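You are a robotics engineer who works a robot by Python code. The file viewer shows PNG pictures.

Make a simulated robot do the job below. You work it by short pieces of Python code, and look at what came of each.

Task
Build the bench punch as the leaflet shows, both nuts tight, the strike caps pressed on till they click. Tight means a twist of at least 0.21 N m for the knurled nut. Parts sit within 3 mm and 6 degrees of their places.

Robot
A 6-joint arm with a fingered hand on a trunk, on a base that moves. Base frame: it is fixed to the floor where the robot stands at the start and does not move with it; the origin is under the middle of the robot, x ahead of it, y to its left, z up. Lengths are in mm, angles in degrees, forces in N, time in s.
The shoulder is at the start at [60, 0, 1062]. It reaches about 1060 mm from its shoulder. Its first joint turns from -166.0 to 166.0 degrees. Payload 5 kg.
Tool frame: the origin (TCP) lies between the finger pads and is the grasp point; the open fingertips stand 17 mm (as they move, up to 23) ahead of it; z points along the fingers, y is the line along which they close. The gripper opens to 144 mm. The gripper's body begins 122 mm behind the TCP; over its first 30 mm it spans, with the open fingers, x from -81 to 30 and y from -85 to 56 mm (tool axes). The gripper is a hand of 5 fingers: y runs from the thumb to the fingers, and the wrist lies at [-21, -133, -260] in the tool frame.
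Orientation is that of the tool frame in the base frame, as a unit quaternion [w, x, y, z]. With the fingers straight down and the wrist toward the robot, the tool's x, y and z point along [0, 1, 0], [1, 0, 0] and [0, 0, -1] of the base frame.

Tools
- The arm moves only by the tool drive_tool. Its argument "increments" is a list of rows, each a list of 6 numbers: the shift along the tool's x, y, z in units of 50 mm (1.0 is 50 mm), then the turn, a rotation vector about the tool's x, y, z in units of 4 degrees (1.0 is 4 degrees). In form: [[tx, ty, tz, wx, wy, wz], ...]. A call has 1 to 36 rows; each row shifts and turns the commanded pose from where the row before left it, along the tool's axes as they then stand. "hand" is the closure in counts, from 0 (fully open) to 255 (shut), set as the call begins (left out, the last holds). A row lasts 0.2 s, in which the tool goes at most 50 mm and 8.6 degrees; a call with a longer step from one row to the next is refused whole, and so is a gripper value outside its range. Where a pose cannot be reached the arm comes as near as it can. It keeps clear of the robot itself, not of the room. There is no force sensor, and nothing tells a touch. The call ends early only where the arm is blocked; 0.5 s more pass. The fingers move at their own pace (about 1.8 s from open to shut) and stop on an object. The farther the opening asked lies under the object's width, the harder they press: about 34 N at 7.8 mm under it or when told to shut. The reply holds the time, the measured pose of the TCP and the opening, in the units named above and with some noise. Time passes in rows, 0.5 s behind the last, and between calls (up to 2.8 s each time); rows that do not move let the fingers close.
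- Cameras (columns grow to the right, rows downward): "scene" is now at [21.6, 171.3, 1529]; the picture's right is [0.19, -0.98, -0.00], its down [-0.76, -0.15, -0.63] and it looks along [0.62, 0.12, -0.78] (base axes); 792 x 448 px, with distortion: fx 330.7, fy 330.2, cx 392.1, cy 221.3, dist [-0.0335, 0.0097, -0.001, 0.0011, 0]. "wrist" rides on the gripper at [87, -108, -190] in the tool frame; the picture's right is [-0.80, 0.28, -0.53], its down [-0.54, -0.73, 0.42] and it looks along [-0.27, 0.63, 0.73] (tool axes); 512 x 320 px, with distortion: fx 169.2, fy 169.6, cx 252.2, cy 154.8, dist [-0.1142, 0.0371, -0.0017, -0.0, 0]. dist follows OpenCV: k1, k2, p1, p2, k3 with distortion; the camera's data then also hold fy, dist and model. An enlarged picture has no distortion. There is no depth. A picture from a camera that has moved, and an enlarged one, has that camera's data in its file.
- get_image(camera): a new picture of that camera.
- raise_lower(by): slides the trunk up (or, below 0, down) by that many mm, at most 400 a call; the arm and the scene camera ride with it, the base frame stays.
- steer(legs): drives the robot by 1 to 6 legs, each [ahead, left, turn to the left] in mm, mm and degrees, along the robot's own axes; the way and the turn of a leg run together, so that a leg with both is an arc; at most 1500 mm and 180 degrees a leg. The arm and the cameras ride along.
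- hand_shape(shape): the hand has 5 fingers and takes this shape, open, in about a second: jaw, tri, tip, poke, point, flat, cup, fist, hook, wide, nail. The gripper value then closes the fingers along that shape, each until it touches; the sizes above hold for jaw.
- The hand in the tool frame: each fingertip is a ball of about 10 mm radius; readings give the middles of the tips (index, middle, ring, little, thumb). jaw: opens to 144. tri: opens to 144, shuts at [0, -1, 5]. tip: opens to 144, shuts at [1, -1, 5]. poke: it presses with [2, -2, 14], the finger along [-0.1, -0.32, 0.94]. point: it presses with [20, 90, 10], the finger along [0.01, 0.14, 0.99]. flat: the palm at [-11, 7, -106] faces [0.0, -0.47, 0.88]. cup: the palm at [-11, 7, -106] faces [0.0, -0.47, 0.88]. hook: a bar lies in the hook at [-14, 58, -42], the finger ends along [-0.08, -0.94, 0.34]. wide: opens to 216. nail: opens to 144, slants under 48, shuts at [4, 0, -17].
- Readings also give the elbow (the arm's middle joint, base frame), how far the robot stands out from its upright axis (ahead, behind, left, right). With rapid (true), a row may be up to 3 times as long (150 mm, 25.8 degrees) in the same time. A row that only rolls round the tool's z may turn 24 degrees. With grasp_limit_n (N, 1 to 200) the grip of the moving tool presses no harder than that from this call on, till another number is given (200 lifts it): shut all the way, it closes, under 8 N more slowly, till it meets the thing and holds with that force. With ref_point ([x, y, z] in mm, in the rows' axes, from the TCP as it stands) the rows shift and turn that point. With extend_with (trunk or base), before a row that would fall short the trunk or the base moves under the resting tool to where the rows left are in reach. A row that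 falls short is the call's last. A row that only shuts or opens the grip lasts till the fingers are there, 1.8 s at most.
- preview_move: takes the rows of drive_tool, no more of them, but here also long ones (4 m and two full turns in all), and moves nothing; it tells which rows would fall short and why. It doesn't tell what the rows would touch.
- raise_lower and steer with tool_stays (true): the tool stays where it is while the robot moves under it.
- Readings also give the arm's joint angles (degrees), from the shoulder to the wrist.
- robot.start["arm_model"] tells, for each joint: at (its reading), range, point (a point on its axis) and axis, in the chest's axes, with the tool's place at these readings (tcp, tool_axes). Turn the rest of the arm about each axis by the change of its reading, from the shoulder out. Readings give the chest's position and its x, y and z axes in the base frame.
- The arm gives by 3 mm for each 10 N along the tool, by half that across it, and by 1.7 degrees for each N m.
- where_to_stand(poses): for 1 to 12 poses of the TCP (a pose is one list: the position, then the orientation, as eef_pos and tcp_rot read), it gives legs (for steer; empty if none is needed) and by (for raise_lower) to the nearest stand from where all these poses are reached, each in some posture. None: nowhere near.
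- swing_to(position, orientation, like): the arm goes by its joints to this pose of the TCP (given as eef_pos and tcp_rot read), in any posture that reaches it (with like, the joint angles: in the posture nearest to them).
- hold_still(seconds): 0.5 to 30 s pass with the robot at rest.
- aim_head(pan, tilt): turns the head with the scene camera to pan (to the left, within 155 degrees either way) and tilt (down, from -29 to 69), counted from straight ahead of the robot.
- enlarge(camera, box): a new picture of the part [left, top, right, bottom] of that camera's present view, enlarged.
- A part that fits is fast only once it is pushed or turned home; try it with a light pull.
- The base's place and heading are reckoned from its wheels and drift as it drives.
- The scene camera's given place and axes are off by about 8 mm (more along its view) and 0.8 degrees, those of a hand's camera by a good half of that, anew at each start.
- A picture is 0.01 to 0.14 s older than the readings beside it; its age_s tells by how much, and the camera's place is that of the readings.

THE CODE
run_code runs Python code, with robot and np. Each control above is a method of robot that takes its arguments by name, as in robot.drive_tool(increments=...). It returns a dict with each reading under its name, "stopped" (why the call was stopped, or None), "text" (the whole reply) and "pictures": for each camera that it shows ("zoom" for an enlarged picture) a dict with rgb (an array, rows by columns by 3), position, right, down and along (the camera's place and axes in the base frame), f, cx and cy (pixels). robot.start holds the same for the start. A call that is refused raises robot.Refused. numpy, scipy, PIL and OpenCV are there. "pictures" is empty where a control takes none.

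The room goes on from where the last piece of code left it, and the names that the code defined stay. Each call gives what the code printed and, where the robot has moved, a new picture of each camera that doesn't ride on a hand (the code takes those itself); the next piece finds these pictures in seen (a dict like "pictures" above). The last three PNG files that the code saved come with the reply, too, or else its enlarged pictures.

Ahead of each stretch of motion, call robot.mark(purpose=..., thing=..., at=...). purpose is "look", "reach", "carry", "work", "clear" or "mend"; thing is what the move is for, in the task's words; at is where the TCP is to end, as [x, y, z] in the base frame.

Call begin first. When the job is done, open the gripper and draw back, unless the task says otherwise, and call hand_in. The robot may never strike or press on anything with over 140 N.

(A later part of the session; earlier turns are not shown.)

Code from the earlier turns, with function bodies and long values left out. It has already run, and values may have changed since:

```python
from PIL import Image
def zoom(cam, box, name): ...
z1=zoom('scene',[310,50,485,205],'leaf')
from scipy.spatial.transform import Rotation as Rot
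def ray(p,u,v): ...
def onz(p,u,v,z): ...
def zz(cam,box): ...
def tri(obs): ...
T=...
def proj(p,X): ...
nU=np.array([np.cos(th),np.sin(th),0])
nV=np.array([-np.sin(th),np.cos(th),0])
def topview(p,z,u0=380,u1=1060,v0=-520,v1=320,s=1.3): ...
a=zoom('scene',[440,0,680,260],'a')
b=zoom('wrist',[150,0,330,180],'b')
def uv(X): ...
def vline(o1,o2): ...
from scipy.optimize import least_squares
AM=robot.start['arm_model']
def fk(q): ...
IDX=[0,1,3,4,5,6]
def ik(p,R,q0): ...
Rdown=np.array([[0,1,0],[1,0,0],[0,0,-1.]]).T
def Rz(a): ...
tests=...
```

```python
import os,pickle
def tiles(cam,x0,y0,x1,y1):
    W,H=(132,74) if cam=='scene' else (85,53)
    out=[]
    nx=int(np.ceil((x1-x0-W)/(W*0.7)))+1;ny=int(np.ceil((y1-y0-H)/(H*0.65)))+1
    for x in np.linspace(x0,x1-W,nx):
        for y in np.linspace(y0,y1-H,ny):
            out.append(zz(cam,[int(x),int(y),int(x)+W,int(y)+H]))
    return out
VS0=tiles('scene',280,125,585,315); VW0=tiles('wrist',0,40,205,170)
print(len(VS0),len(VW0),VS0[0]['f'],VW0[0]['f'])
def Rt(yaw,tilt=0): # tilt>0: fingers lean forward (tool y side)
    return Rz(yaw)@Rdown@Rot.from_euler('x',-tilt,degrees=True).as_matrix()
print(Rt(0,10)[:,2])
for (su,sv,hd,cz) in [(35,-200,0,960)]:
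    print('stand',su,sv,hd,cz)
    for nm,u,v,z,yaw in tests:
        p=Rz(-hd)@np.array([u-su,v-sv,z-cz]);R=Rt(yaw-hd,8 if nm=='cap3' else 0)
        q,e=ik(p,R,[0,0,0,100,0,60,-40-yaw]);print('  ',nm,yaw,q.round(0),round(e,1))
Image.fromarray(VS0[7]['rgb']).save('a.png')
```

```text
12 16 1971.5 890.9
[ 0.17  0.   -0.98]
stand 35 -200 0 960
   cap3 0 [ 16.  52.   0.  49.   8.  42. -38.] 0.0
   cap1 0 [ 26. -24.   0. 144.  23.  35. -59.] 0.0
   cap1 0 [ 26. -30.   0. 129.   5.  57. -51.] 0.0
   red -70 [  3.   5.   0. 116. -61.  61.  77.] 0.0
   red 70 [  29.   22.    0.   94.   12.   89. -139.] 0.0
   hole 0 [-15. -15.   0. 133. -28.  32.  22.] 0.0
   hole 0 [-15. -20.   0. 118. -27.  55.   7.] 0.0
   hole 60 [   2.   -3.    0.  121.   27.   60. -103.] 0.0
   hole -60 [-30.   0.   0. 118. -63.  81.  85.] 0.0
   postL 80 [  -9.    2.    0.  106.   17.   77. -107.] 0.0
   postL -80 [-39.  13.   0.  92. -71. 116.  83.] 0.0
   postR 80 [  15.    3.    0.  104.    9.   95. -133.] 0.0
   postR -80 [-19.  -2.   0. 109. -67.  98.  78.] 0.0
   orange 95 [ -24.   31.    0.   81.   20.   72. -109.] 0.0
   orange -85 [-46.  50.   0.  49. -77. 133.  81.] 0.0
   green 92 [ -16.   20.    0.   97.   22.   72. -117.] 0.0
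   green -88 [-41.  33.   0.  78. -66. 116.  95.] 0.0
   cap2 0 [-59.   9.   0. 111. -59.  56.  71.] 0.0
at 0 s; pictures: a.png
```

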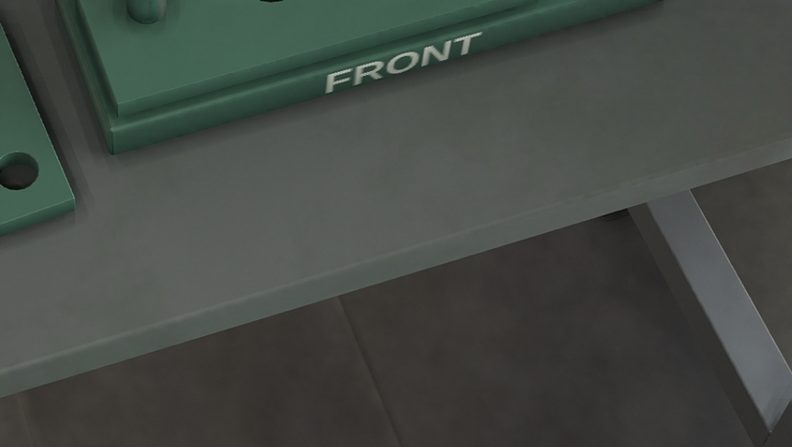

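```python
tgt=35*nU-200*nV; phi=28.7
d=Rz(-phi/2)@(tgt-np.array([3,-2,0]))/(np.sin(np.radians(phi/2))/np.radians(phi/2))
print(tgt,d)
robot.mark(purpose='reach',thing='the stand in front of the bench punch parts',at=[float(x) for x in (tgt+Rz(phi)@np.array([445,-255,1066]))])
r=robot.steer(legs=[[float(d[0]),float(d[1]),phi]]);print(r['text'])
r=robot.raise_lower(by=-100);print(r['text'])
r=robot.hand_shape(shape='tri');print(r['text'])
```

```text
[ 126.74 -158.62    0.  ] [  81.92 -184.33    0.  ]
time_s: 1.9
eef_pos: [640.8, -164.1, 1166.1]
tcp_rot: [-0.001, 0.508, 0.861, -0.001]
width: 143.9
shape: jaw
fingertips: [[9.4, 80.5, 4.8], [-16.6, 82.5, 4.9], [-39.3, 83.4, -0.3], [-61.0, 80.1, -25.7], [-0.1, -83.0, 3.8]]
joint angles: [47.4, -11.9, 0.0, 105.9, 9.4, 73.6, -76.4]
elbow: [143.1, -117.1, 1415.7]
trunk travel left (down, up): [-471.0, 119.0]
robot x, y, heading: [125.3, -158.2, 28.8]
stands out: [557.0, 319.0, 319.0, 345.0]
chest position: [123.7, -156.9, 1061.6]
chest axes: [[0.8751, 0.4839, -0.0001], [-0.4839, 0.8751, -0.0001], [0.0, 0.0002, 1.0]]
head pan, tilt: [11.0, 51.0]
time_s: 3.7
eef_pos: [641.8, -164.5, 1066.4]
tcp_rot: [0.0, 0.508, 0.861, 0.0]
width: 143.9
shape: jaw
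fingertips: [[9.4, 80.5, 4.8], [-16.6, 82.5, 4.9], [-39.3, 83.4, -0.3], [-61.0, 80.1, -25.7], [-0.1, -83.0, 3.8]]
joint angles: [47.4, -11.9, 0.0, 105.9, 9.4, 73.6, -76.4]
elbow: [144.9, -118.1, 1319.1]
trunk travel left (down, up): [-371.0, 219.0]
robot x, y, heading: [125.3, -158.3, 28.8]
stands out: [557.0, 319.0, 319.0, 346.0]
chest position: [124.3, -157.5, 961.8]
chest axes: [[0.8755, 0.4832, -0.0003], [-0.4832, 0.8755, 0.0001], [0.0003, 0.0, 1.0]]
head pan, tilt: [11.0, 51.0]
time_s: 4.6
eef_pos: [641.7, -164.5, 1066.4]
tcp_rot: [0.0, 0.509, 0.861, 0.0]
width: 143.3
shape: tri
fingertips: [[13.1, 80.5, 5.1], [-11.7, 81.5, 6.1], [-37.5, -10.9, -75.3], [-52.0, -13.0, -80.5], [-0.1, -83.0, 3.8]]
joint angles: [47.4, -11.9, 0.0, 106.0, 9.5, 73.5, -76.3]
elbow: [144.9, -118.1, 1319.1]
trunk travel left (down, up): [-371.0, 219.0]
robot x, y, heading: [125.3, -158.3, 28.8]
stands out: [557.0, 319.0, 319.0, 345.0]
chest position: [124.3, -157.5, 961.8]
chest axes: [[0.8755, 0.4832, -0.0002], [-0.4832, 0.8755, 0.0001], [0.0003, 0.0, 1.0]]
head pan, tilt: [11.0, 51.0]
at 5 s; pictures: scene
```

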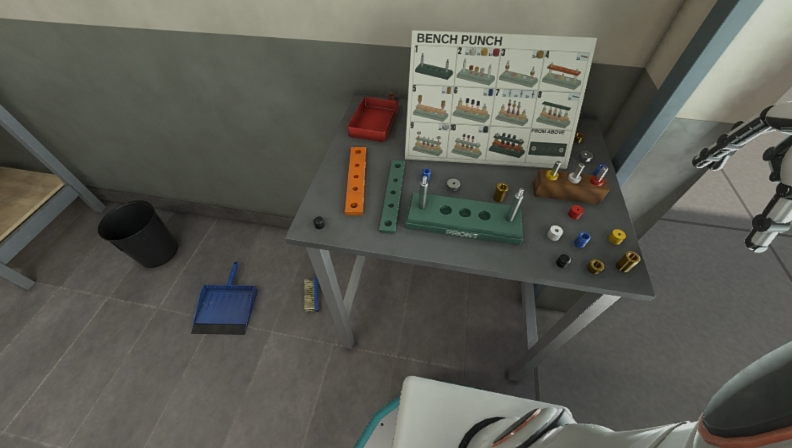

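```python
R1=r
S1=seen['scene'];print({k:v for k,v in S1.items() if k!='rgb'})
VS1=tiles('scene',305,115,650,285); VW1=tiles('wrist',0,0,215,165)
a=zoom('scene',[672,80,792,270],'a')
r=robot.get_image(camera='wrist'); W1=r['pictures']['wrist'];print(r['text'])
Image.fromarray(W1['rgb']).resize((1024,640),Image.BICUBIC).save('w0.png')
b=zoom('scene',[520,100,660,290],'b')
```

```text
{'position': array([  60.3,    3.5, 1429.2]), 'right': array([ 0.64, -0.77, -0.  ]), 'down': array([-0.6 , -0.5 , -0.63]), 'along': array([ 0.48,  0.4 , -0.78]), 'f': 330.7, 'cx': 392.1, 'cy': 221.3, 'fy': 330.2, 'dist': array([-0.03,  0.01, -0.  ,  0.  ,  0.  ]), 'model': 'radial', 'age_s': 0.14}
a (447, 792, 3) {'position': array([  60.3,    3.5, 1429.2]), 'right': array([ 0.64, -0.77, -0.  ]), 'down': array([-0.6 , -0.5 , -0.63]), 'along': array([ 0.48,  0.4 , -0.78]), 'f': 757.3, 'cx': -172.3, 'cy': 331.1, 'age_s': 0.14}
taken
b (447, 792, 3) {'position': array([  60.3,    3.5, 1429.2]), 'right': array([ 0.64, -0.77, -0.  ]), 'down': array([-0.6 , -0.5 , -0.63]), 'along': array([ 0.48,  0.4 , -0.78]), 'f': 762.9, 'cx': -66.7, 'cy': 284.8, 'age_s': 0.14}
at 5 s; pictures: a.png, w0.png, b.png
```

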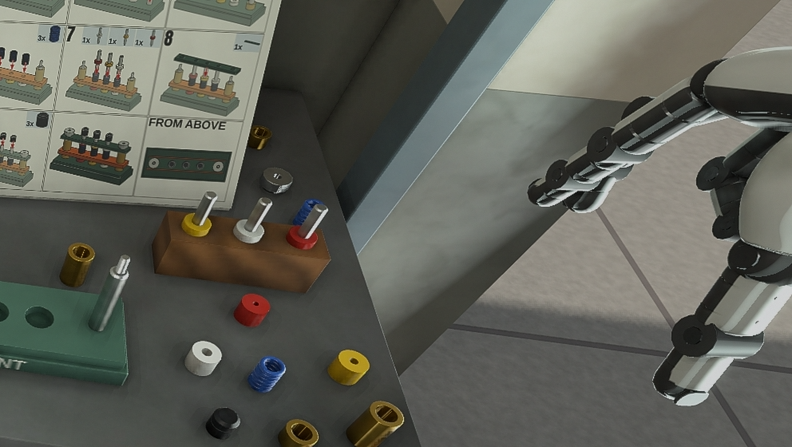

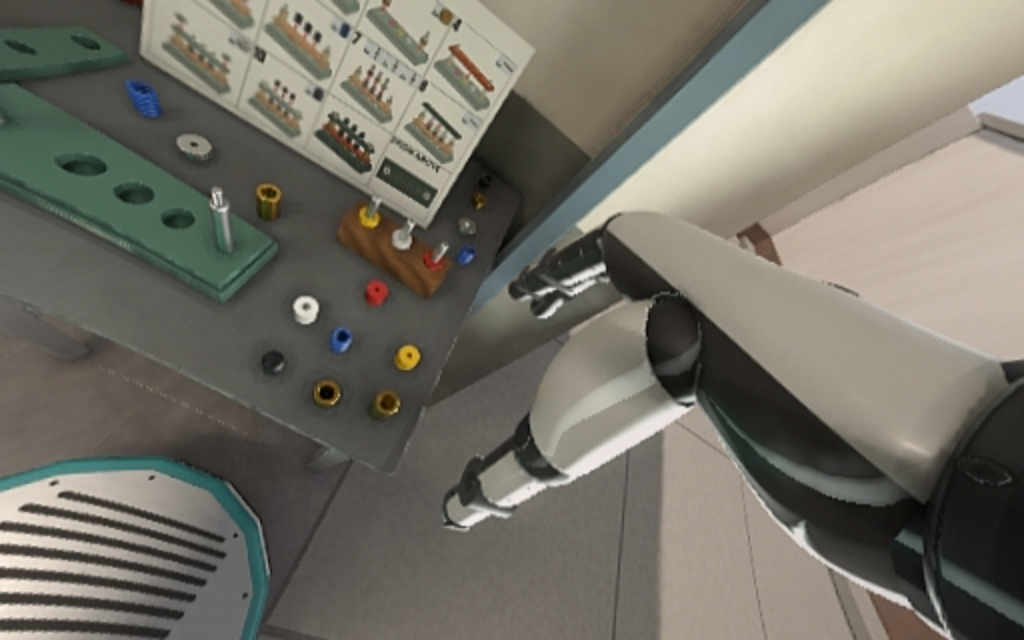

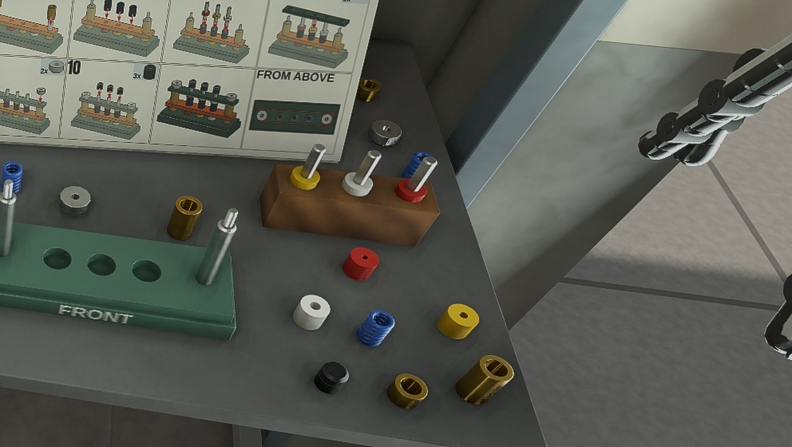

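```python
open('lib.py','w').write('''
import numpy as np, cv2
from PIL import Image
from scipy.spatial.transform import Rotation as Rot
from scipy.optimize import least_squares
from scipy.ndimage import map_coordinates, gaussian_filter
def Rz(a): return Rot.from_euler('z',a,degrees=True).as_matrix()
RB=Rz(-28.7)   # base -> bench axes
def rv(w): return Rot.from_rotvec(np.radians(w)).as_matrix()
def orth(R):
    U,_,V=np.linalg.svd(R);return U@V
def campose(p):
    return RB@np.array(p['position'],float), RB@orth(np.stack([p['right'],p['down'],p['along']],1))
class Pic:
    def __init__(s,p,C,R):
        s.rgb=p['rgb'];s.f=p['f'];s.cx=p['cx'];s.cy=p['cy'];s.C=C;s.R=R;s._g=None
    def proj(s,X):
        Y=(np.atleast_2d(X)-s.C)@s.R
        return np.stack([s.f*Y[:,0]/Y[:,2]+s.cx,s.f*Y[:,1]/Y[:,2]+s.cy],1)
    def ray(s,u,v):
        d=s.R@np.array([(u-s.cx)/s.f,(v-s.cy)/s.f,1]);return d/np.linalg.norm(d)
    def onz(s,u,v,z):
        d=s.ray(u,v);return s.C+d*(z-s.C[2])/d[2]
    def g(s):
        if s._g is None: s._g=[gaussian_filter(np.sqrt(s.rgb[...,c].astype(float))*16,0.7) for c in range(3)]
        return s._g
def circ(c,r,ang,n=None):
    a=np.radians(ang);e1=np.array([1.,0,0]);e2=np.array([0,1.,0])
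    if n is not None:
        n=np.array(n,float)/np.linalg.norm(n);e1=e1-n*(e1@n);e1/=np.linalg.norm(e1);e2=np.cross(n,e1)
    return np.array(c,float)+r*(np.cos(a)[:,None]*e1+np.sin(a)[:,None]*e2)
def edges(P,q,nrm,w):
    t=np.arange(-w,w+.01,.25)
    S=q[:,None,:]+t[None,:,None]*nrm[:,None,:]
    G=0
    for ch in P.g():
        I=map_coordinates(ch,[S[...,1],S[...,0]],order=1,mode='nearest')
        d=np.zeros_like(I);d[:,2:-2]=I[:,4:]-I[:,:-4];G=G+d*d
    G=np.sqrt(G);Gw=G*np.exp(-0.5*(t/(w*0.9))**2)
    k=Gw.argmax(1);off=np.zeros(len(q))
    for i,j in enumerate(k):
        lo,hi=max(j-5,0),min(j+6,len(t));ww=np.clip(G[i,lo:hi]-0.6*G[i,j],0,None)+1e-9
        off[i]=(ww*t[lo:hi]).sum()/ww.sum()
    H,W=P.rgb.shape[:2]
    ok=(q[:,0]>w)&(q[:,0]<W-w)&(q[:,1]>w)&(q[:,1]<H-w)
    return q+off[:,None]*nrm, G[np.arange(len(q)),k]*ok
def fitcirc(P,c,r,ang=None,ws=(5,3,2),fixr=False,thr=4):
    ang=np.arange(0,360,4.) if ang is None else np.array(ang,float)
    c=np.array(c,float)
    for w in ws:
        q=P.proj(circ(c,r,ang));tg=P.proj(circ(c,r,ang+1))-q;tg/=np.linalg.norm(tg,axis=1)[:,None]
        nr=np.stack([tg[:,1],-tg[:,0]],1);E,g=edges(P,q,nr,w);ok=g>thr
        if ok.sum()<8: return c,r,9,0,E[ok]
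        def f(x):
            return ((P.proj(circ([x[0],x[1],c[2]],r if fixr else x[2],ang[ok]))-E[ok])*nr[ok]).sum(1)
        s=least_squares(f,[c[0],c[1],r],loss='cauchy',f_scale=max(0.4,w/5))
        c[:2]=s.x[:2]
        if not fixr: r=s.x[2]
    e=np.abs(s.fun);return c,r,float(np.median(e)),float((e<0.7).sum()/len(ang)),E[ok]
def draw(P,curves=(),pts=(),box=None,sc=2):
    im=P.rgb
    x0=y0=0
    if box is not None:
        x0,y0,x1,y1=[int(round(b)) for b in box]
        M=np.float32([[1,0,-x0],[0,1,-y0]]);im=cv2.warpAffine(im,M,(x1-x0,y1-y0))
    im=cv2.resize(im,None,fx=sc,fy=sc,interpolation=cv2.INTER_CUBIC)
    cols=[(255,0,255),(0,255,255),(0,255,0),(255,128,0),(255,255,255)]
    T=lambda q:((np.atleast_2d(q)-[x0,y0]+.5)*sc-.5)
    for i,cv in enumerate(curves):
        for q in T(P.proj(cv)):
            if np.abs(q).max()<1e4: cv2.circle(im,(int(round(q[0]*16)),int(round(q[1]*16))),12,cols[i%5],-1,cv2.LINE_AA,4)
    for q in pts:
        q=T(q)[0];cv2.drawMarker(im,(int(round(q[0])),int(round(q[1]))),(255,255,0),0,9,1)
    return im
def montage(ims,nc,name):
    h=max(i.shape[0] for i in ims);w=max(i.shape[1] for i in ims);nr=-(-len(ims)//nc)
    M=np.zeros((nr*h,nc*w,3),np.uint8)
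    for k,i in enumerate(ims): M[k//nc*h:k//nc*h+i.shape[0],k%nc*w:k%nc*w+i.shape[1]]=i
    Image.fromarray(M).save(name)
''')
exec(open('lib.py').read())
CAL={'scene':np.zeros(6),'wrist':np.zeros(6)}
VIEWS={}
def addview(name,kind,tl,stand=1):
    VIEWS[name]=dict(kind=kind,tiles=list(tl),stand=stand,eps=np.zeros(6),pose=campose(tl[0]));return VIEWS[name]
ODO=np.zeros(3)
def vpose(V,cal=None,eps=None,odo=None):
    C,R=V['pose'];cal=CAL[V['kind']] if cal is None else cal;eps=V['eps'] if eps is None else eps;odo=ODO if odo is None else odo
    C=C+R@cal[:3]+eps[:3];R=rv(eps[3:])@R@rv(cal[3:])
    if V['stand']==0: Z=Rz(odo[2]);C=Z@C+[odo[0],odo[1],0];R=Z@R
    return C,R
def pic(V,X):
    C,R=vpose(V);best=None
    for t in V['tiles']:
        P=Pic(t,C,R);q=P.proj(X)[0];H,W=t['rgb'].shape[:2];m=min(q[0],W-q[0],q[1],H-q[1])
        if best is None or m>best[0]: best=(m,P)
    best[1].margin=best[0];return best[1]
addview('S0','scene',VS0,0);addview('W0','wrist',VW0,0);addview('S1','scene',VS1);addview('W1','wrist',VW1)
def nxy(p,u,v):
    o,d=ray(p,u,v);R=np.stack([p['right'],p['down'],p['along']],1);y=d@R;return y[:2]/y[2]
OBS={}
for k,o in T.items():
    OBS[('S0',k)]=nxy(*o[0]);OBS[('W0',k)]=nxy(*o[1])
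for k,q in dict(red=(364,257),yel=(463,315),wht=(314,305),spr1=(381,319),long1=(498,367),short1=(411,385),cap1=(335,370),nut2=(386,128),pY=(320,148),pW=(376,155),pR=(431,161),postR=(232,213),hole3=(146.5,271),hole2=(101.5,264.5),hole1=(57.5,258),nut1=(75,197),long2=(189,204)).items(): OBS[('S1',k)]=nxy(b,*q)
for k,q in dict(red=(377,291),yel=(408,356),wht=(307,308),short1=(326,393),long1=(387,401),cap1=(273,362),postR=(215,191),hole3=(177,217),hole2=(133,192),hole1=(80,164),nut1=(193,145),long2=(268,191),nut2=(467,225)).items(): OBS[('W1',k)]=nxy(W1,q[0]/2-.25,q[1]/2-.25)
F={k:RB@tri(o)[0] for k,o in T.items()}
def ba(sig,extra=None,verbose=True,useviews=None):
    global ODO
    vs=[v for v in VIEWS if any(o[0]==v for o in OBS) and (useviews is None or v in useviews)];ks=[k for k in F if sum(o[1]==k and o[0] in vs for o in OBS)>=1]
    vi={v:i for i,v in enumerate(vs)};ki={k:i for i,k in enumerate(ks)}
    x0=np.r_[CAL['scene'],CAL['wrist'],ODO,np.concatenate([VIEWS[v]['eps'] for v in vs]),np.concatenate([F[k] for k in ks])]
    per={v:([ki[o[1]] for o in OBS if o[0]==v],np.array([OBS[o] for o in OBS if o[0]==v])) for v in vs}
    F0=np.array([F[k] for k in ks])
    def un(x): return {'scene':x[:6],'wrist':x[6:12]},x[12:15],x[15:15+6*len(vs)].reshape(-1,6),x[15+6*len(vs):].reshape(-1,3)
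    def f(x,detail=False):
        cal,odo,eps,X=un(x);res=[];det={}
        for v in vs:
            V=VIEWS[v];C,R=vpose(V,cal[V['kind']],eps[vi[v]],odo);ii,ob=per[v]
            Y=(X[ii]-C)@R;e=(Y[:,:2]/Y[:,2:]-ob)*(1980 if V['kind']=='scene' else 1000)
            det[v]={ks[i]:round(float(np.linalg.norm(ee)),1) for i,ee in zip(ii,e)}
            e=e/sig;n2=(e**2).sum(1,keepdims=True);res.append((e*np.sqrt(4*np.log1p(n2/4)/(n2+1e-12))).ravel())
        if detail: return det
        res+=[cal['scene']/[6,6,8,.6,.6,.6],cal['wrist']/[3,3,4,.35,.35,.35],odo/[5,5,.7],(eps/[.3,.3,.3,.05,.05,.05]).ravel(),(X-F0).ravel()/100]
        if extra: res.append(np.array(extra({k:X[ki[k]] for k in ks},cal)))
        return np.concatenate(res)
    s=least_squares(f,x0,method='lm');cal,ODO,eps,X=un(s.x);CAL.update(cal)
    for v in vs: VIEWS[v]['eps']=eps[vi[v]]
    for k in ks: F[k]=X[ki[k]]
    if verbose:
        sd=np.sqrt(np.diag(np.linalg.pinv(s.jac.T@s.jac)))
        print('cost',s.cost,CAL,ODO,'sd',sd[:12])
        for v,dd in f(s.x,True).items(): print(v,VIEWS[v]['eps'],'med',np.median(list(dd.values())),{k:e for k,e in dd.items() if e>2*sig})
def ex0(X,cal):
    g=lambda *k:[X[a][2]-X[k[0]][2] for a in k[1:] if a in X]
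    return np.array(g('red','yel','wht')+g('hole1','hole2','hole3')+g('nut1','nut2')+g('long1','long2')+g('spr1','spr2','spr3')+g('pY','pW','pR'))/0.3
ba(2.5,ex0)
for k in F: print(k,F[k])
```

```text
cost 17.339869829694102 {'scene': array([-1.16, -3.48,  3.68, -0.3 , -0.52,  0.15]), 'wrist': array([ 0.1 ,  1.2 , -1.39, -0.  ,  0.03, -0.09])} [0.38 1.01 0.2 ] sd [4.33 3.7  4.44 0.23 0.27 0.26 2.75 2.69 3.53 0.26 0.24 0.26]
S0 [ 0.   -0.06  0.   -0.02 -0.   -0.01] med 1.1 {}
W0 [-0.    0.07 -0.01  0.01  0.    0.01] med 0.95 {}
S1 [-0.03  0.06  0.    0.02  0.01  0.01] med 1.4 {}
W1 [ 0.02 -0.06  0.01 -0.01 -0.01 -0.01] med 2.2 {}
red [ 618.28 -335.07  859.3 ]
yel [ 562.07 -413.11  859.34]
wht [ 547.59 -281.85  859.26]
spr1 [ 533.8  -333.48  870.32]
long1 [ 491.74 -414.93  880.11]
short1 [ 475.77 -354.62  857.03]
cap1 [ 476.99 -291.82  858.4 ]
corner [ 434.92 -466.5   836.53]
nut2 [ 829.15 -389.66  855.91]
spr2 [ 766.2  -412.03  870.32]
pY [ 682.43 -272.66  933.98]
pW [ 682.29 -323.16  933.98]
pR [ 683.04 -372.92  933.98]
postR [ 551.17 -178.44  959.86]
hole3 [ 551.09 -125.07  870.47]
hole2 [550.72 -82.81 870.48]
hole1 [550.03 -40.69 870.48]
nut1 [651.88 -51.45 855.9 ]
long2 [ 638.05 -162.58  880.11]
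spr3 [667.46  18.87 870.34]
at 5 s; pictures: none, as the robot has not moved
```

```python
RAD=dict(red=14,yel=14,wht=14,long1=14,long2=14,short1=14,hole1=14.7,hole2=14.7,hole3=14.7,nut1=4.3,nut2=4.3,spr1=11,spr2=11,spr3=11,cap1=10,pY=5,pW=5,pR=5,postR=3.5)
def showfit(vn,keys,name,half=26,nc=5,fit=True,px=200):
    ims=[];out={}
    for k in keys:
        P=pic(VIEWS[vn],F[k])
        if P.margin<15: continue
        c,r,e,fr,E=fitcirc(P,F[k],RAD[k]) if fit else (F[k],RAD[k],0,0,[])
        q=P.proj(c)[0];h=half*P.f/((c-P.C)@P.R[:,2]);out[k]=(c,r,e,fr)
        im=draw(P,[circ(c,r,np.arange(0,360,15))],box=(q[0]-h,q[1]-h,q[0]+h,q[1]+h),sc=px/(2*h))
        cv2.putText(im,'%s %.1f %.2f'%(k,r,fr),(2,12),0,0.45,(255,255,0));ims.append(im)
    montage(ims,nc,name);return out
o=showfit('S1',list(RAD),'a.png');o=showfit('W1',list(RAD),'b.png');o=showfit('S0',list(RAD),'c.png')
```

```text
at 5 s; pictures: a.png, b.png, c.png
```

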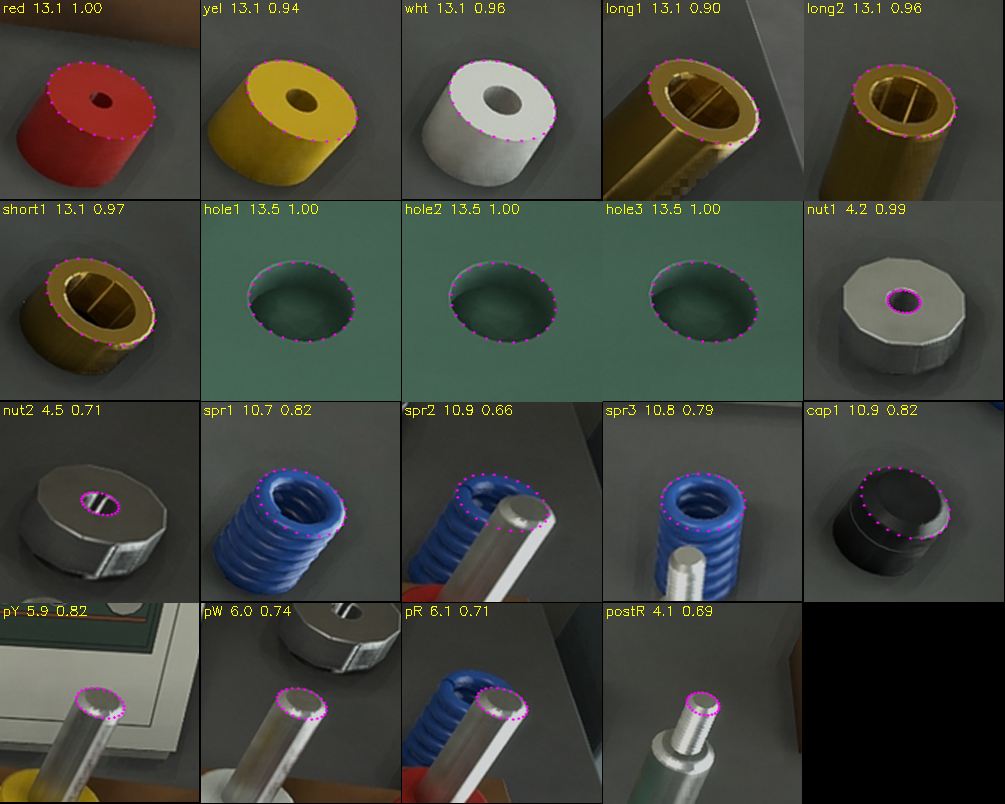

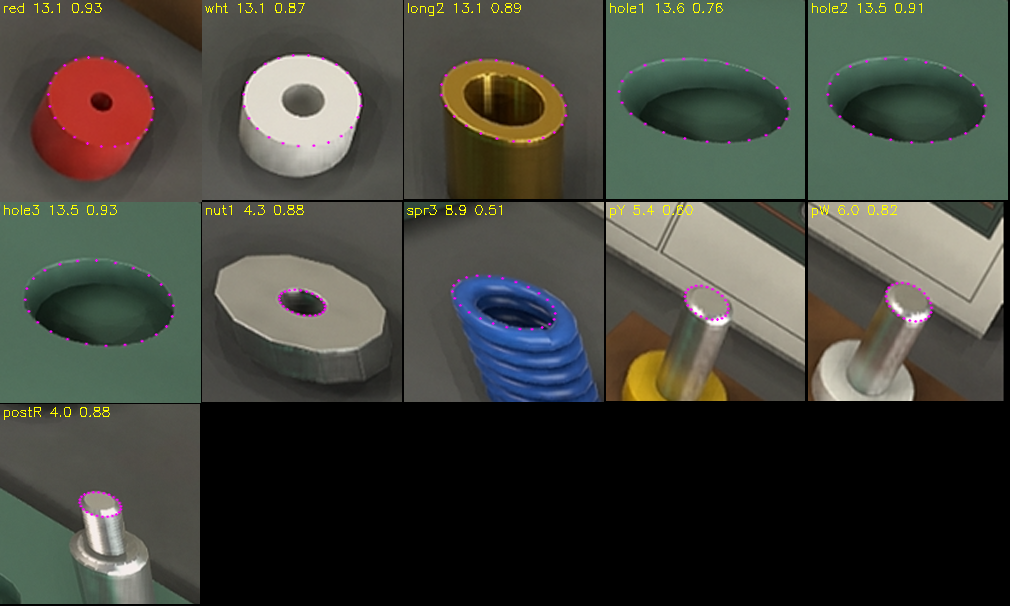

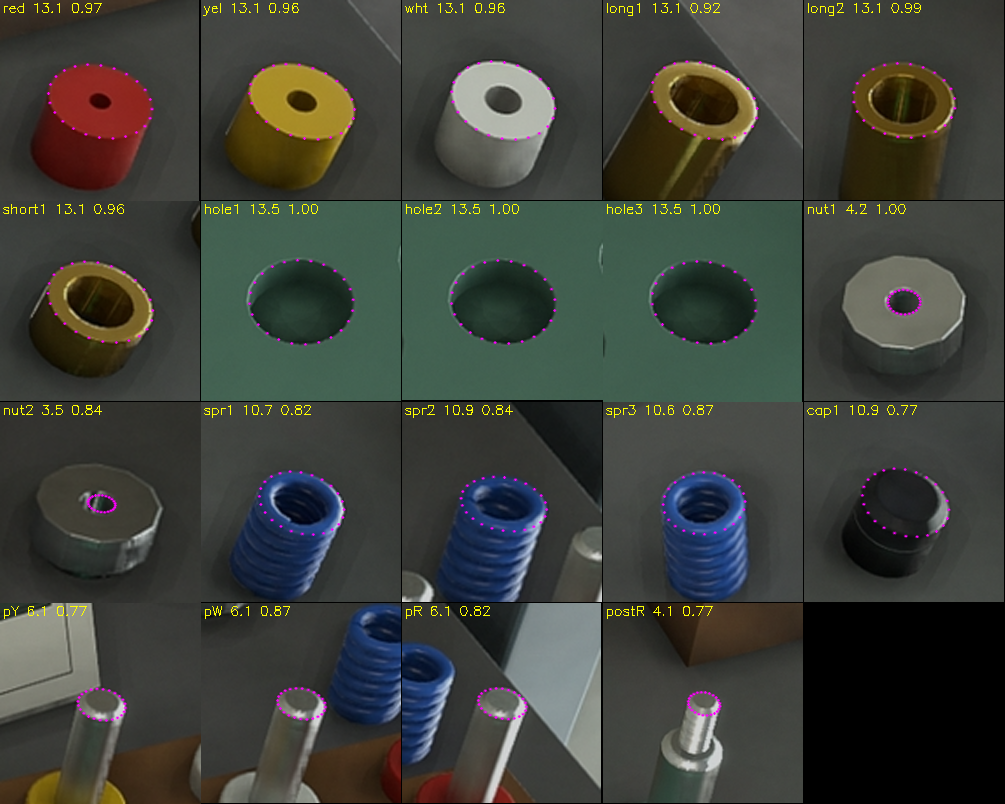

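```python
VIEWS['W1']['tiles']+=tiles('wrist',105,100,270,230)+tiles('wrist',180,65,265,130)
RAD.update(red=13.05,yel=13.05,wht=13.05,long1=13.05,long2=13.05,short1=13.05,hole1=13.45,hole2=13.45,hole3=13.45,nut1=4.2,nut2=4.2,pY=6,pW=6,pR=6,postR=4,cap1=10.9)
def observe(vn,keys,minfr=0.7,ws=(5,3,2),tol=0.03):
    got=[]
    for k in keys:
        P=pic(VIEWS[vn],F[k])
        if P.margin<15: continue
        c,r,e,fr,E=fitcirc(P,F[k],RAD[k],ws=ws)
        if fr>=minfr and abs(r-RAD[k])<max(0.25,tol*RAD[k]):
            Y=(c-P.C)@P.R;OBS[(vn,k)]=Y[:2]/Y[2];got.append((k,round(r,2),round(fr,2)))
    return got
OBS0=dict(OBS);OBS={}
good=['red','yel','wht','long1','long2','short1','hole1','hole2','hole3','nut1','postR','pY','pW','pR','nut2']
for v in VIEWS: print(v,observe(v,good))
ba(0.35,lambda X,c:ex0(X,c)*3 if all(k in X for k in ['spr1']) else np.array([X[a][2]-X[b][2] for a,b in [('red','yel'),('red','wht'),('hole1','hole2'),('hole1','hole3'),('long1','long2'),('pY','pW'),('pY','pR'),('nut1','nut2')]])/0.1)
for k in good: print(k,F[k])
def pose(r):
    q=r['tcp_rot'];return RB@np.array(r['eef_pos']),RB@Rot.from_quat([q[1],q[2],q[3],q[0]]).as_matrix()
def ball(P,c,r):
    return circ(c,r,np.arange(0,360,12),n=c-P.C)
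p,R=pose(R1);tips=[p+R@np.array(t) for t in R1['fingertips']]
def look(cam,X,half,V=None):
    # enlarged picture round bench point X, half width in mm
    full=robot.get_image(camera=cam)['pictures'][cam]
    Xb=RB.T@np.array(X,float);q=proj(full,Xb)[0];dist=np.linalg.norm(Xb-full['position']);h=max(half*full['f']/dist,8)
    H,W=full['rgb'].shape[:2];w=h*W/H
    box=[max(0,q[0]-w),max(0,q[1]-h),min(W,q[0]+w),min(H,q[1]+h)]
    return zz(cam,[int(round(x)) for x in box])
ims=[]
for cam,vn in (('wrist','W1'),('scene','S1')):
    for i in (0,4):
        P=Pic(look(cam,tips[i],45),*vpose(VIEWS[vn]));ims.append(cv2.resize(draw(P,[ball(P,t,10) for t in tips],sc=1),(640,400 if cam=='wrist' else 361)))
montage(ims,2,'a.png')
```

```text
S0 [('red', np.float64(13.14), 0.97), ('yel', np.float64(13.14), 0.96), ('wht', np.float64(13.14), 0.96), ('long1', np.float64(13.06), 0.92), ('long2', np.float64(13.15), 0.98), ('short1', np.float64(13.1), 0.96), ('hole1', np.float64(13.5), 1.0), ('hole2', np.float64(13.46), 1.0), ('hole3', np.float64(13.47), 1.0), ('nut1', np.float64(4.21), 1.0), ('postR', np.float64(4.08), 0.77), ('pY', np.float64(6.1), 0.77), ('pW', np.float64(6.09), 0.87), ('pR', np.float64(6.08), 0.82)]
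W0 [('red', np.float64(13.15), 0.96), ('yel', np.float64(13.12), 0.94), ('wht', np.float64(13.15), 0.9), ('long1', np.float64(13.12), 0.96), ('long2', np.float64(13.14), 0.93), ('short1', np.float64(13.13), 1.0), ('hole1', np.float64(13.71), 0.8), ('hole2', np.float64(13.72), 0.81), ('hole3', np.float64(13.43), 0.98), ('nut1', np.float64(4.24), 0.91), ('postR', np.float64(3.96), 0.71), ('pY', np.float64(5.94), 0.82), ('pW', np.float64(5.92), 0.78), ('pR', np.float64(6.0), 0.88)]
S1 [('red', np.float64(13.09), 1.0), ('yel', np.float64(13.09), 0.94), ('wht', np.float64(13.12), 0.96), ('long1', np.float64(13.06), 0.9), ('long2', np.float64(13.14), 0.96), ('short1', np.float64(13.08), 0.97), ('hole1', np.float64(13.51), 1.0), ('hole2', np.float64(13.48), 1.0), ('hole3', np.float64(13.48), 1.0), ('nut1', np.float64(4.18), 0.99), ('pY', np.float64(5.98), 0.79), ('pW', np.float64(6.04), 0.74), ('pR', np.float64(6.08), 0.72)]
W1 [('red', np.float64(13.13), 0.92), ('yel', np.float64(13.13), 0.94), ('wht', np.float64(13.12), 0.92), ('long1', np.float64(13.02), 0.98), ('long2', np.float64(13.08), 0.89), ('short1', np.float64(13.04), 1.0), ('hole1', np.float64(13.56), 0.79), ('hole2', np.float64(13.45), 0.92), ('hole3', np.float64(13.46), 0.93), ('nut1', np.float64(4.27), 0.88), ('postR', np.float64(3.98), 0.89), ('pW', np.float64(6.02), 0.83), ('pR', np.float64(5.92), 0.84)]
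Traceback (most recent call last):
  File "code18", line 16, in <module>
    ba(0.35,lambda X,c:ex0(X,c)*3 if all(k in X for k in ['spr1']) else np.array([X[a][2]-X[b][2] for a,b in [('red','yel'),('red','wht'),('hole1','hole2'),('hole1','hole3'),('long1','long2'),('pY','pW'),('pY','pR'),('nut1','nut2')]])/0.1)
    ~~^^^^^^^^^^^^^^^^^^^^^^^^^^^^^^^^^^^^^^^^^^^^^^^^^^^^^^^^^^^^^^^^^^^^^^^^^^^^^^^^^^^^^^^^^^^^^^^^^^^^^^^^^^^^^^^^^^^^^^^^^^^^^^^^^^^^^^^^^^^^^^^^^^^^^^^^^^^^^^^^^^^^^^^^^^^^^^^^^^^^^^^^^^^^^^^^^^^^^^^^^^^^^^^^^^^^^^^^^^^^^^^^^^^^^^^^^
  File "code16", line 127, in ba
    s=least_squares(f,x0,method='lm');cal,ODO,eps,X=un(s.x);CAL.update(cal)
  File "code16", line 125, in f
    if extra: res.append(np.array(extra({k:X[ki[k]] for k in ks},cal)))
                                  ~~~~~^^^^^^^^^^^^^^^^^^^^^^^^^^^^^^
  File "code18", line 16, in <lambda>
    ba(0.35,lambda X,c:ex0(X,c)*3 if all(k in X for k in ['spr1']) else np.array([X[a][2]-X[b][2] for a,b in [('red','yel'),('red','wht'),('hole1','hole2'),('hole1','hole3'),('long1','long2'),('pY','pW'),('pY','pR'),('nut1','nut2')]])/0.1)
                                                                                          ~^^^
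KeyError: 'nut2'
at 5 s; pictures: 105_zoom.png, 106_zoom.png, 107_zoom.png
```

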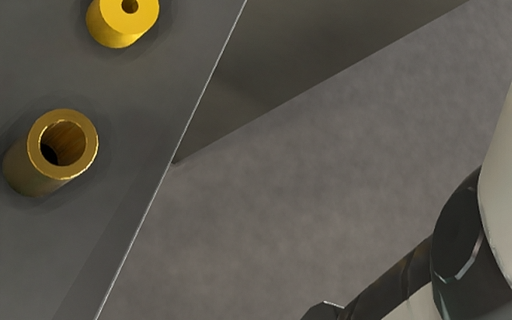

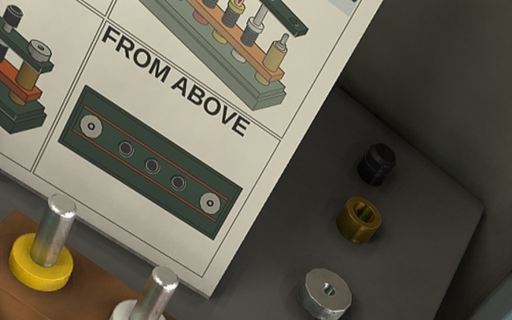

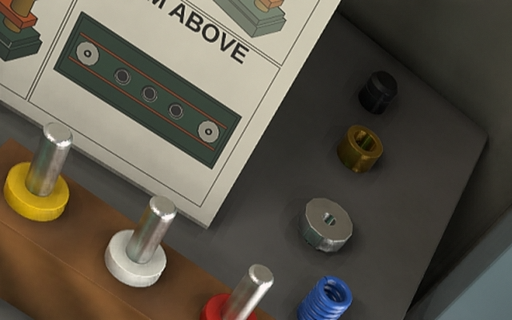

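```python
SAME=[('red','yel'),('red','wht'),('hole1','hole2'),('hole1','hole3'),('long1','long2'),('pY','pW'),('pY','pR'),('nut1','nut2')]
def ex1(X,cal):
    r=[(X[a][2]-X[b][2])/0.1 for a,b in SAME if a in X and b in X]
    r+=list((X['hole1']+X['hole3']-2*X['hole2'])[:2]/0.05)
    return r
ba(0.35,ex1)
for k in good: print(k,F[k])
def pose(r):
    q=r['tcp_rot'];return RB@np.array(r['eef_pos']),RB@Rot.from_quat([q[1],q[2],q[3],q[0]]).as_matrix()
def ball(P,c,r):
    return circ(c,r,np.arange(0,360,12),n=c-P.C)
p,R=pose(R1);tips=[p+R@np.array(t) for t in R1['fingertips']]
def look(cam,X,half,full=None):
    full=robot.get_image(camera=cam)['pictures'][cam] if full is None else full
    Xb=RB.T@np.array(X,float);q=proj(full,Xb)[0];dist=np.linalg.norm(Xb-full['position']);h=max(half*full['f']/dist,8)
    H,W=full['rgb'].shape[:2];w=h*W/H
    box=[max(0,q[0]-w),max(0,q[1]-h),min(W,q[0]+w),min(H,q[1]+h)]
    return zz(cam,[int(round(x)) for x in box])
ims=[]
for cam,vn in (('wrist','W1'),('scene','S1')):
    for i in (0,4):
        P=Pic(look(cam,tips[i],45),*vpose(VIEWS[vn]));ims.append(cv2.resize(draw(P,[ball(P,t,10) for t in tips],sc=1),(640,400 if cam=='wrist' else 361)))
montage(ims,2,'a.png')
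```

```text
cost 8.593326227289552 {'scene': array([-2.7 , -3.7 ,  5.09, -0.31, -0.38,  0.04]), 'wrist': array([ 0.29,  1.38, -1.02,  0.07,  0.03, -0.11])} [0.72 1.2  0.18] sd [3.25 3.02 3.68 0.1  0.19 0.23 2.66 2.65 3.45 0.17 0.15 0.21]
S0 [ 0.01 -0.    0.1  -0.01 -0.01  0.01] med 0.1 {}
W0 [-0.01  0.01 -0.1  -0.02  0.   -0.  ] med 0.2 {}
S1 [-0.    0.01 -0.1   0.01  0.02 -0.  ] med 0.1 {}
W1 [-0.   -0.01  0.1   0.02  0.01  0.01] med 0.1 {}
red [ 619.69 -335.65  859.32]
yel [ 563.61 -414.21  859.33]
wht [ 548.31 -282.18  859.3 ]
long1 [ 493.2 -416.   878.1]
long2 [ 639.17 -163.36  878.11]
short1 [ 477.18 -355.81  855.08]
hole1 [551.28 -41.   869.18]
hole2 [551.71 -83.36 869.16]
hole3 [ 552.13 -125.71  869.16]
nut1 [653.18 -52.03 855.25]
postR [ 552.59 -179.07  959.62]
pY [ 684.68 -273.26  932.51]
pW [ 685.22 -323.63  932.51]
pR [ 685.75 -373.96  932.52]
nut2 [ 829.15 -389.66  855.91]
at 5 s; pictures: a.png
```

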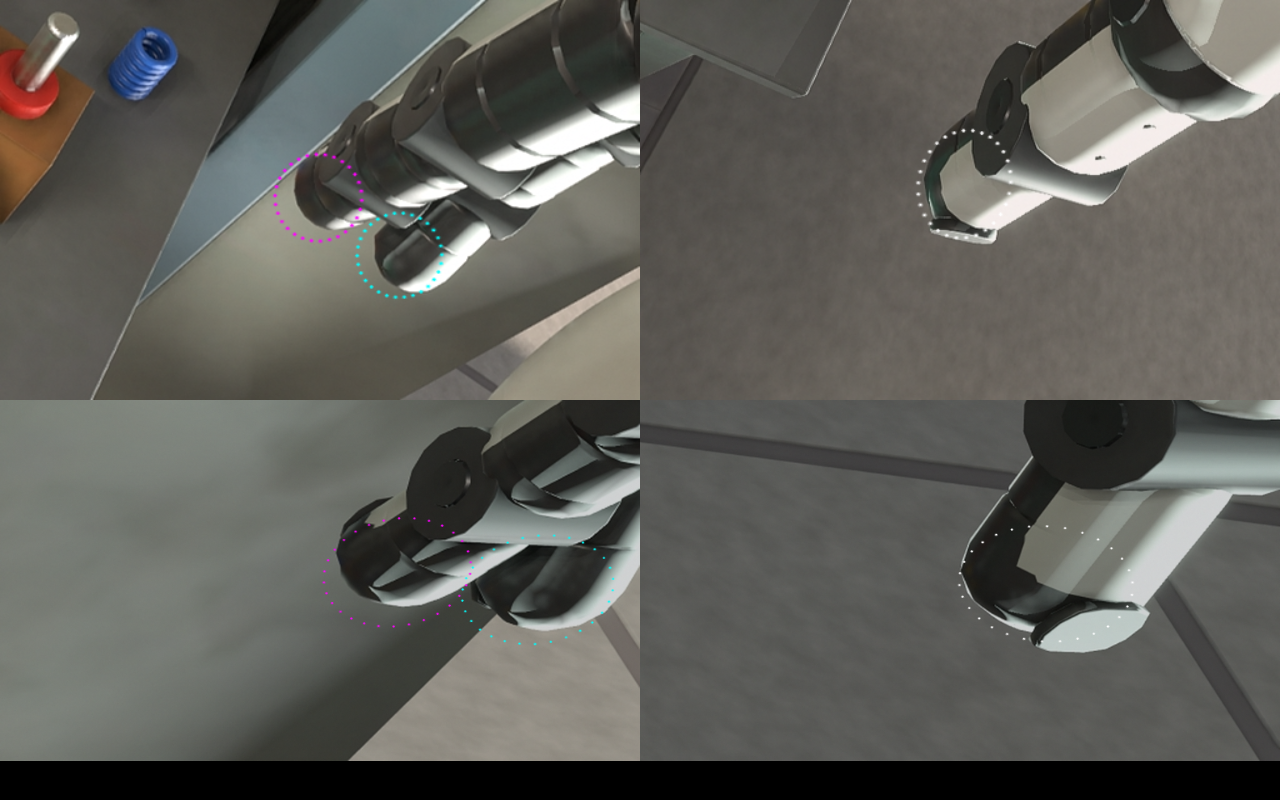

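```python
def ex1(X,cal):
    r=[(X[a][2]-X[b][2])/0.1 for a,b in SAME if a in X and b in X]
    r+=list((X['hole1']+X['hole3']-2*X['hole2'])[:2]/0.05)
    r.append((np.linalg.norm(X['hole1']-X['hole3'])-84)/0.15)
    if 'pY' in X and 'pR' in X: r.append((np.linalg.norm(X['pY']-X['pR'])-100)/0.2)
    return r
ba(0.35,ex1)
for k in good: print(k,F[k])
def nearang(P,c,span=70,far=False):
    a=np.degrees(np.arctan2(*(P.C-c)[[1,0]]))+(180 if far else 0);return np.arange(a-span,a+span+.1,4)
def scanz(P,c,r,z0,z1,ang):
    zs=np.arange(z0,z1,0.1);sc=[]
    G=sum(np.hypot(*np.gradient(ch))**2 for ch in P.g())**.5
    for z in zs:
        q=P.proj(circ([c[0],c[1],z],r,ang));sc.append(map_coordinates(G,[q[:,1],q[:,0]],order=1).mean())
    sc=np.array(sc);pk=[i for i in range(1,len(zs)-1) if sc[i]>=sc[i-1] and sc[i]>sc[i+1] and sc[i]>0.3*sc.max()]
    return [(round(float(c[2]-zs[i]),1),round(float(sc[i]),1)) for i in pk]
for k in ['red','yel','wht','short1','long1','long2']:
    for v in ('S0','S1'):
        P=pic(VIEWS[v],F[k]-[0,0,10]);print(k,v,scanz(P,F[k],13,F[k][2]-50,F[k][2]-8,nearang(P,F[k])))
for v in ('S0','S1','W1'):
    P=pic(VIEWS[v],F['hole3']);print('hole depth',scanz(P,F['hole3'],13.4,F['hole3'][2]-20,F['hole3'][2]-3,nearang(P,F['hole3'],50,True)))
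S1c=vpose(VIEWS['S1'])
PL=Pic(zz('scene',[335,138,415,238]),*S1c);Image.fromarray(PL.rgb).save('a.png')
PB=Pic(zz('scene',[400,168,532,248]),*S1c);Image.fromarray(PB.rgb).save('b.png')
PC=Pic(zz('scene',[515,125,640,210]),*S1c);Image.fromarray(PC.rgb).save('c.png')
```

```text
cost 10.140836777246069 {'scene': array([-0.6 , -4.34,  6.69, -0.35, -0.38,  0.05]), 'wrist': array([-0.26,  1.21, -1.62,  0.02,  0.02, -0.12])} [1.67 0.54 0.19] sd [2.99 2.98 3.56 0.1  0.19 0.23 2.64 2.64 3.43 0.17 0.15 0.21]
S0 [ 0.   -0.04 -0.   -0.01  0.    0.01] med 0.1 {}
W0 [ 0.    0.05 -0.28 -0.03  0.02 -0.01] med 0.2 {}
S1 [-0.01  0.04  0.    0.01  0.   -0.  ] med 0.1 {}
W1 [ 0.   -0.04  0.28  0.03 -0.    0.01] med 0.1 {}
red [ 617.3  -335.21  862.36]
yel [ 561.63 -413.22  862.37]
wht [ 546.45 -282.11  862.34]
long1 [ 491.74 -415.02  881.01]
long2 [ 636.68 -164.14  881.01]
short1 [ 475.81 -355.22  858.22]
hole1 [549.41 -42.64 872.2 ]
hole2 [549.84 -84.68 872.18]
hole3 [ 550.26 -126.73  872.17]
nut1 [650.61 -53.58 858.28]
postR [ 550.76 -179.76  962.04]
pY [ 681.92 -273.28  934.96]
pW [ 682.44 -323.29  934.97]
pR [ 682.97 -373.28  934.97]
nut2 [ 829.15 -389.66  855.91]
red S0 [(19.8, 27.9)]
red S1 [(19.9, 27.2)]
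yel S0 [(19.6, 18.2), (15.0, 6.6), (12.7, 5.7)]
yel S1 [(19.6, 20.3)]
wht S0 [(19.8, 20.0)]
wht S1 [(20.0, 24.4)]
short1 S0 [(15.7, 26.1)]
short1 S1 [(15.7, 21.7)]
long1 S0 [(38.5, 25.8), (35.7, 8.7), (34.5, 8.3)]
long1 S1 [(38.4, 19.7), (36.5, 10.8), (36.3, 10.7), (34.6, 8.6)]
long2 S0 [(38.3, 27.3)]
long2 S1 [(38.2, 23.1)]
hole depth [(17.3, 3.3), (12.8, 3.3), (8.6, 4.1)]
hole depth [(15.5, 3.4), (13.2, 3.0), (12.2, 2.9), (8.5, 3.7), (6.1, 4.1), (5.1, 4.0)]
hole depth [(9.2, 13.5), (5.5, 5.1)]
at 5 s; pictures: a.png, b.png, c.png
```

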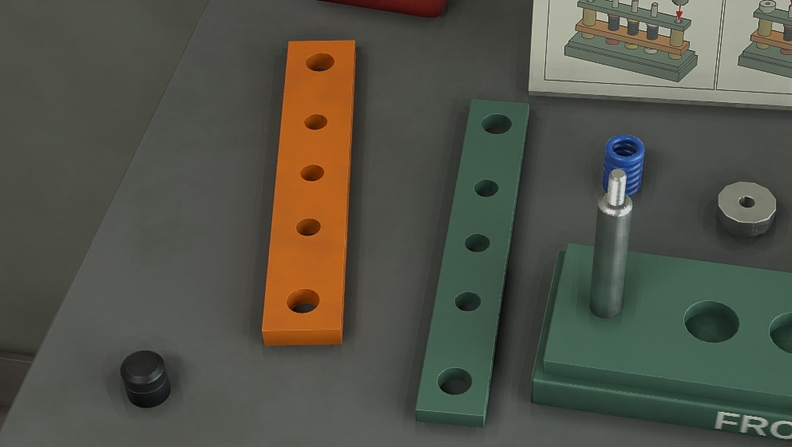

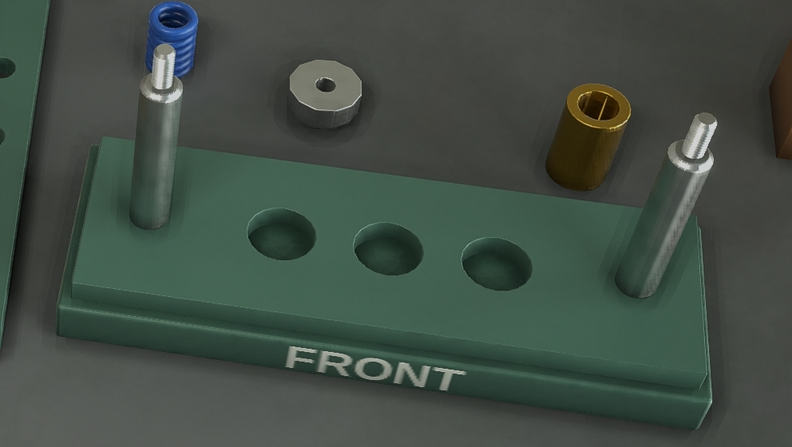

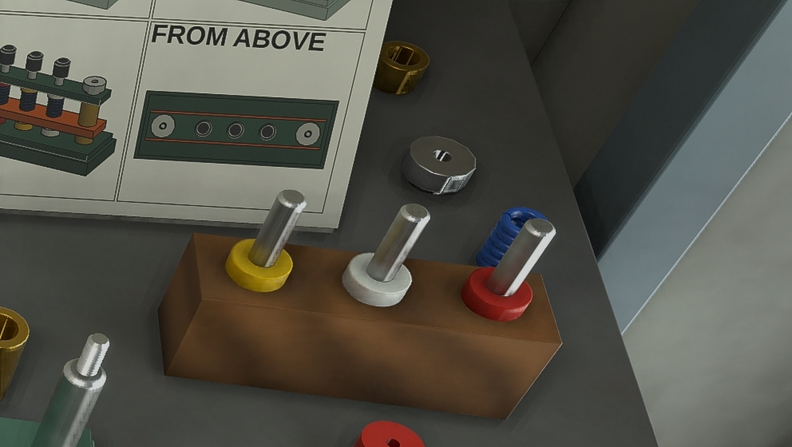

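```python
ZT=F['red'][2]-20
def hz(P,top,bot):
    B=P.onz(*bot,ZT);d=P.ray(*top);t=((B-P.C)[:2]@d[:2])/(d[:2]@d[:2]);return P.C+t*d
print('orange',hz(PL,(262.5,331),(263.5,345)),hz(PL,(342,330),(342,344)))
print('green',hz(PL,(416,410),(416,421)),hz(PL,(485,415),(485,426)))
print('block',hz(PC,(201,299),(167,375)),hz(PC,(562,344),(506,419)),hz(PC,(195,233),(159,307)))
print('base',hz(PB,(59,304),(58,334)),hz(PB,(712,398),(700,429)))
for nm,qs,h in (('or',[(320,62),(315.5,121.5),(312,173),(308.5,227),(303,301)],12),('gr',[(496.5,123.5),(486,188),(477,243),(467.5,301),(454,381)],10)):
    for i,q in enumerate(qs):
        k=nm+str(i);F[k]=PL.onz(*q,ZT+h);P=pic(VIEWS['S1'],F[k]);c,r,e,fr,_=fitcirc(P,F[k],8.4 if i in(0,4) else 6.5);F[k]=c;RAD[k]=r;print(k,c,round(r,2),fr)
print([PL.onz(*q,ZT+12) for q in [(289,41),(355,40),(262.5,331),(342,330)]])
print([PL.onz(*q,ZT+10) for q in [(472,99),(529,102),(416,410),(485,415)]])
ax=(F['hole3']-F['hole1']);ax/=np.linalg.norm(ax)
F['postL']=F['hole2']-ax*95+[0,0,90];RAD['postL']=4
F['cap2']=PL.onz(144,367,ZT+20);RAD['cap2']=10.9
F['short2']=PC.onz(405,55,ZT+16);RAD['short2']=13.05
F['nut2']=PC.onz(442,156,ZT+16)
for k in ('spr1','spr2','spr3','cap1'):
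    F[k]=np.r_[F[k][:2]+[-1.5,-1.5],ZT+(30 if k!='cap1' else 20)];RAD[k]=10.7
F['cap3']=np.array([972,-371,ZT+20]);RAD['cap3']=10.9
def tri2(lst):
    A=np.zeros((3,3));b=np.zeros(3)
    for P,X in lst:
        d=X-P.C;d/=np.linalg.norm(d);M=np.eye(3)-np.outer(d,d);A+=M;b+=M@P.C
    return np.linalg.solve(A,b)
for k in ('spr1','spr2','spr3','cap1','cap2','cap3','short2','nut2','postL','or0','or4','gr0','gr4'):
    L=[]
    for v in VIEWS:
        P=pic(VIEWS[v],F[k])
        if P.margin<15: continue
        c,r,e,fr,_=fitcirc(P,F[k],RAD[k],ws=(7,4,3,2))
        if fr>0.65 and abs(r-RAD[k])<0.5: L.append((P,c))
    if len(L)>1: F[k]=tri2(L)
    print(k,len(L),F[k]-[0,0,ZT])
for k in ('postL','postR'):
    P=pic(VIEWS['S1'],F[k]-[0,0,15]);print(k,scanz(P,F[k],8,F[k][2]-30,F[k][2]-8,nearang(P,F[k])))
for k in ('pY','pW'):
    P=pic(VIEWS['S1'],F[k]-[0,0,35]);print(k,scanz(P,F[k],13,F[k][2]-60,F[k][2]-20,nearang(P,F[k])))
P=pic(VIEWS['S1'],F['nut1']);print('nut',fitcirc(P,F['nut1'],15.7)[:4],scanz(P,F['nut1'],15.7,ZT-3,ZT+13,nearang(P,F['nut1'])))
P=pic(VIEWS['S1'],F['short1']);print('spacer inner',fitcirc(P,F['short1'],8.5)[:4])
for k in ('red','yel','wht'):P=pic(VIEWS['S1'],F[k]);print(k,'bore',fitcirc(P,F[k],dict(red=2.7,yel=3.7,wht=4.7)[k])[1])
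o=showfit('W1',['spr1','spr2','spr3','cap1','cap3','short2','nut2'],'b.png',fit=False,nc=4)
```

```text
orange [515.78 180.41 853.32] [524.18 140.75 853.38]
green [483.05  92.83 851.33] [486.52  59.07 851.38]
block [ 660.89 -248.98  890.9 ] [ 661.68 -398.78  891.31] [ 705.43 -249.96  890.21]
base [505.82  38.91 861.69] [ 508.6  -209.63  861.79]
or0 [724.36 206.35 854.36] 8.35 0.9888888888888889
or1 [672.56 194.9  854.36] 6.48 0.9888888888888889
or2 [631.6  185.81 854.36] 6.48 1.0
or3 [590.56 176.77 854.36] 6.48 1.0
or4 [538.76 165.32 854.36] 8.36 1.0
gr0 [692.89  92.84 852.36] 8.41 1.0
gr1 [640.12  88.6  852.36] 6.57 1.0
gr2 [598.31  85.29 852.36] 6.56 1.0
gr3 [556.43  81.94 852.36] 6.58 1.0
gr4 [503.58  77.75 852.36] 8.47 1.0
[array([739.78, 229.79, 854.36]), array([748.31, 190.69, 854.36]), array([514.96, 180.04, 854.36]), array([523.39, 140.47, 854.36])]
[array([711.4 , 110.87, 852.36]), array([715.16,  77.66, 852.36]), array([482.3 ,  92.62, 852.36]), array([485.8 ,  58.93, 852.36])]
spr1 1 [ 532.3  -334.98   30.  ]
spr2 0 [ 764.7  -413.53   30.  ]
spr3 3 [666.49  15.95  28.83]
cap1 4 [ 476.18 -292.08   18.85]
cap2 2 [475.17 229.13  19.25]
cap3 2 [ 967.56 -372.98   20.66]
short2 3 [ 909.66 -383.38   15.22]
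nut2 0 [ 826.36 -389.87   16.  ]
postL 2 [548.67  10.43 120.08]
or0 2 [724.07 206.28  12.2 ]
or4 2 [538.45 165.24  12.31]
gr0 3 [692.91  92.83   9.94]
gr4 2 [503.3   77.71  10.32]
postL [(17.8, 31.9), (13.6, 22.6), (10.8, 19.4)]
postR [(17.6, 31.8), (13.3, 21.1), (11.0, 24.3)]
pY [(42.4, 22.2), (37.1, 6.8), (34.9, 15.1), (33.9, 11.6), (27.7, 12.3), (25.7, 10.0), (24.9, 9.5), (24.0, 9.3), (22.8, 9.8), (21.8, 9.7), (20.7, 9.9)]
pW [(42.6, 38.7), (34.9, 13.6), (29.1, 13.9)]
nut (array([650.63, -53.6 , 858.28]), np.float64(15.827719574476228), 0.2668936808841798, 0.9777777777777777) [(16.5, 3.6), (14.3, 3.6), (13.6, 3.7), (13.1, 3.7), (10.2, 10.3)]
spacer inner (array([ 475.86, -355.23,  858.22]), np.float64(8.294058288330067), 0.1371296587837607, 0.9555555555555556)
red bore 2.5622226930841405
yel bore 3.680495152843475
wht bore 4.668583881955409
at 5 s; pictures: b.png
```

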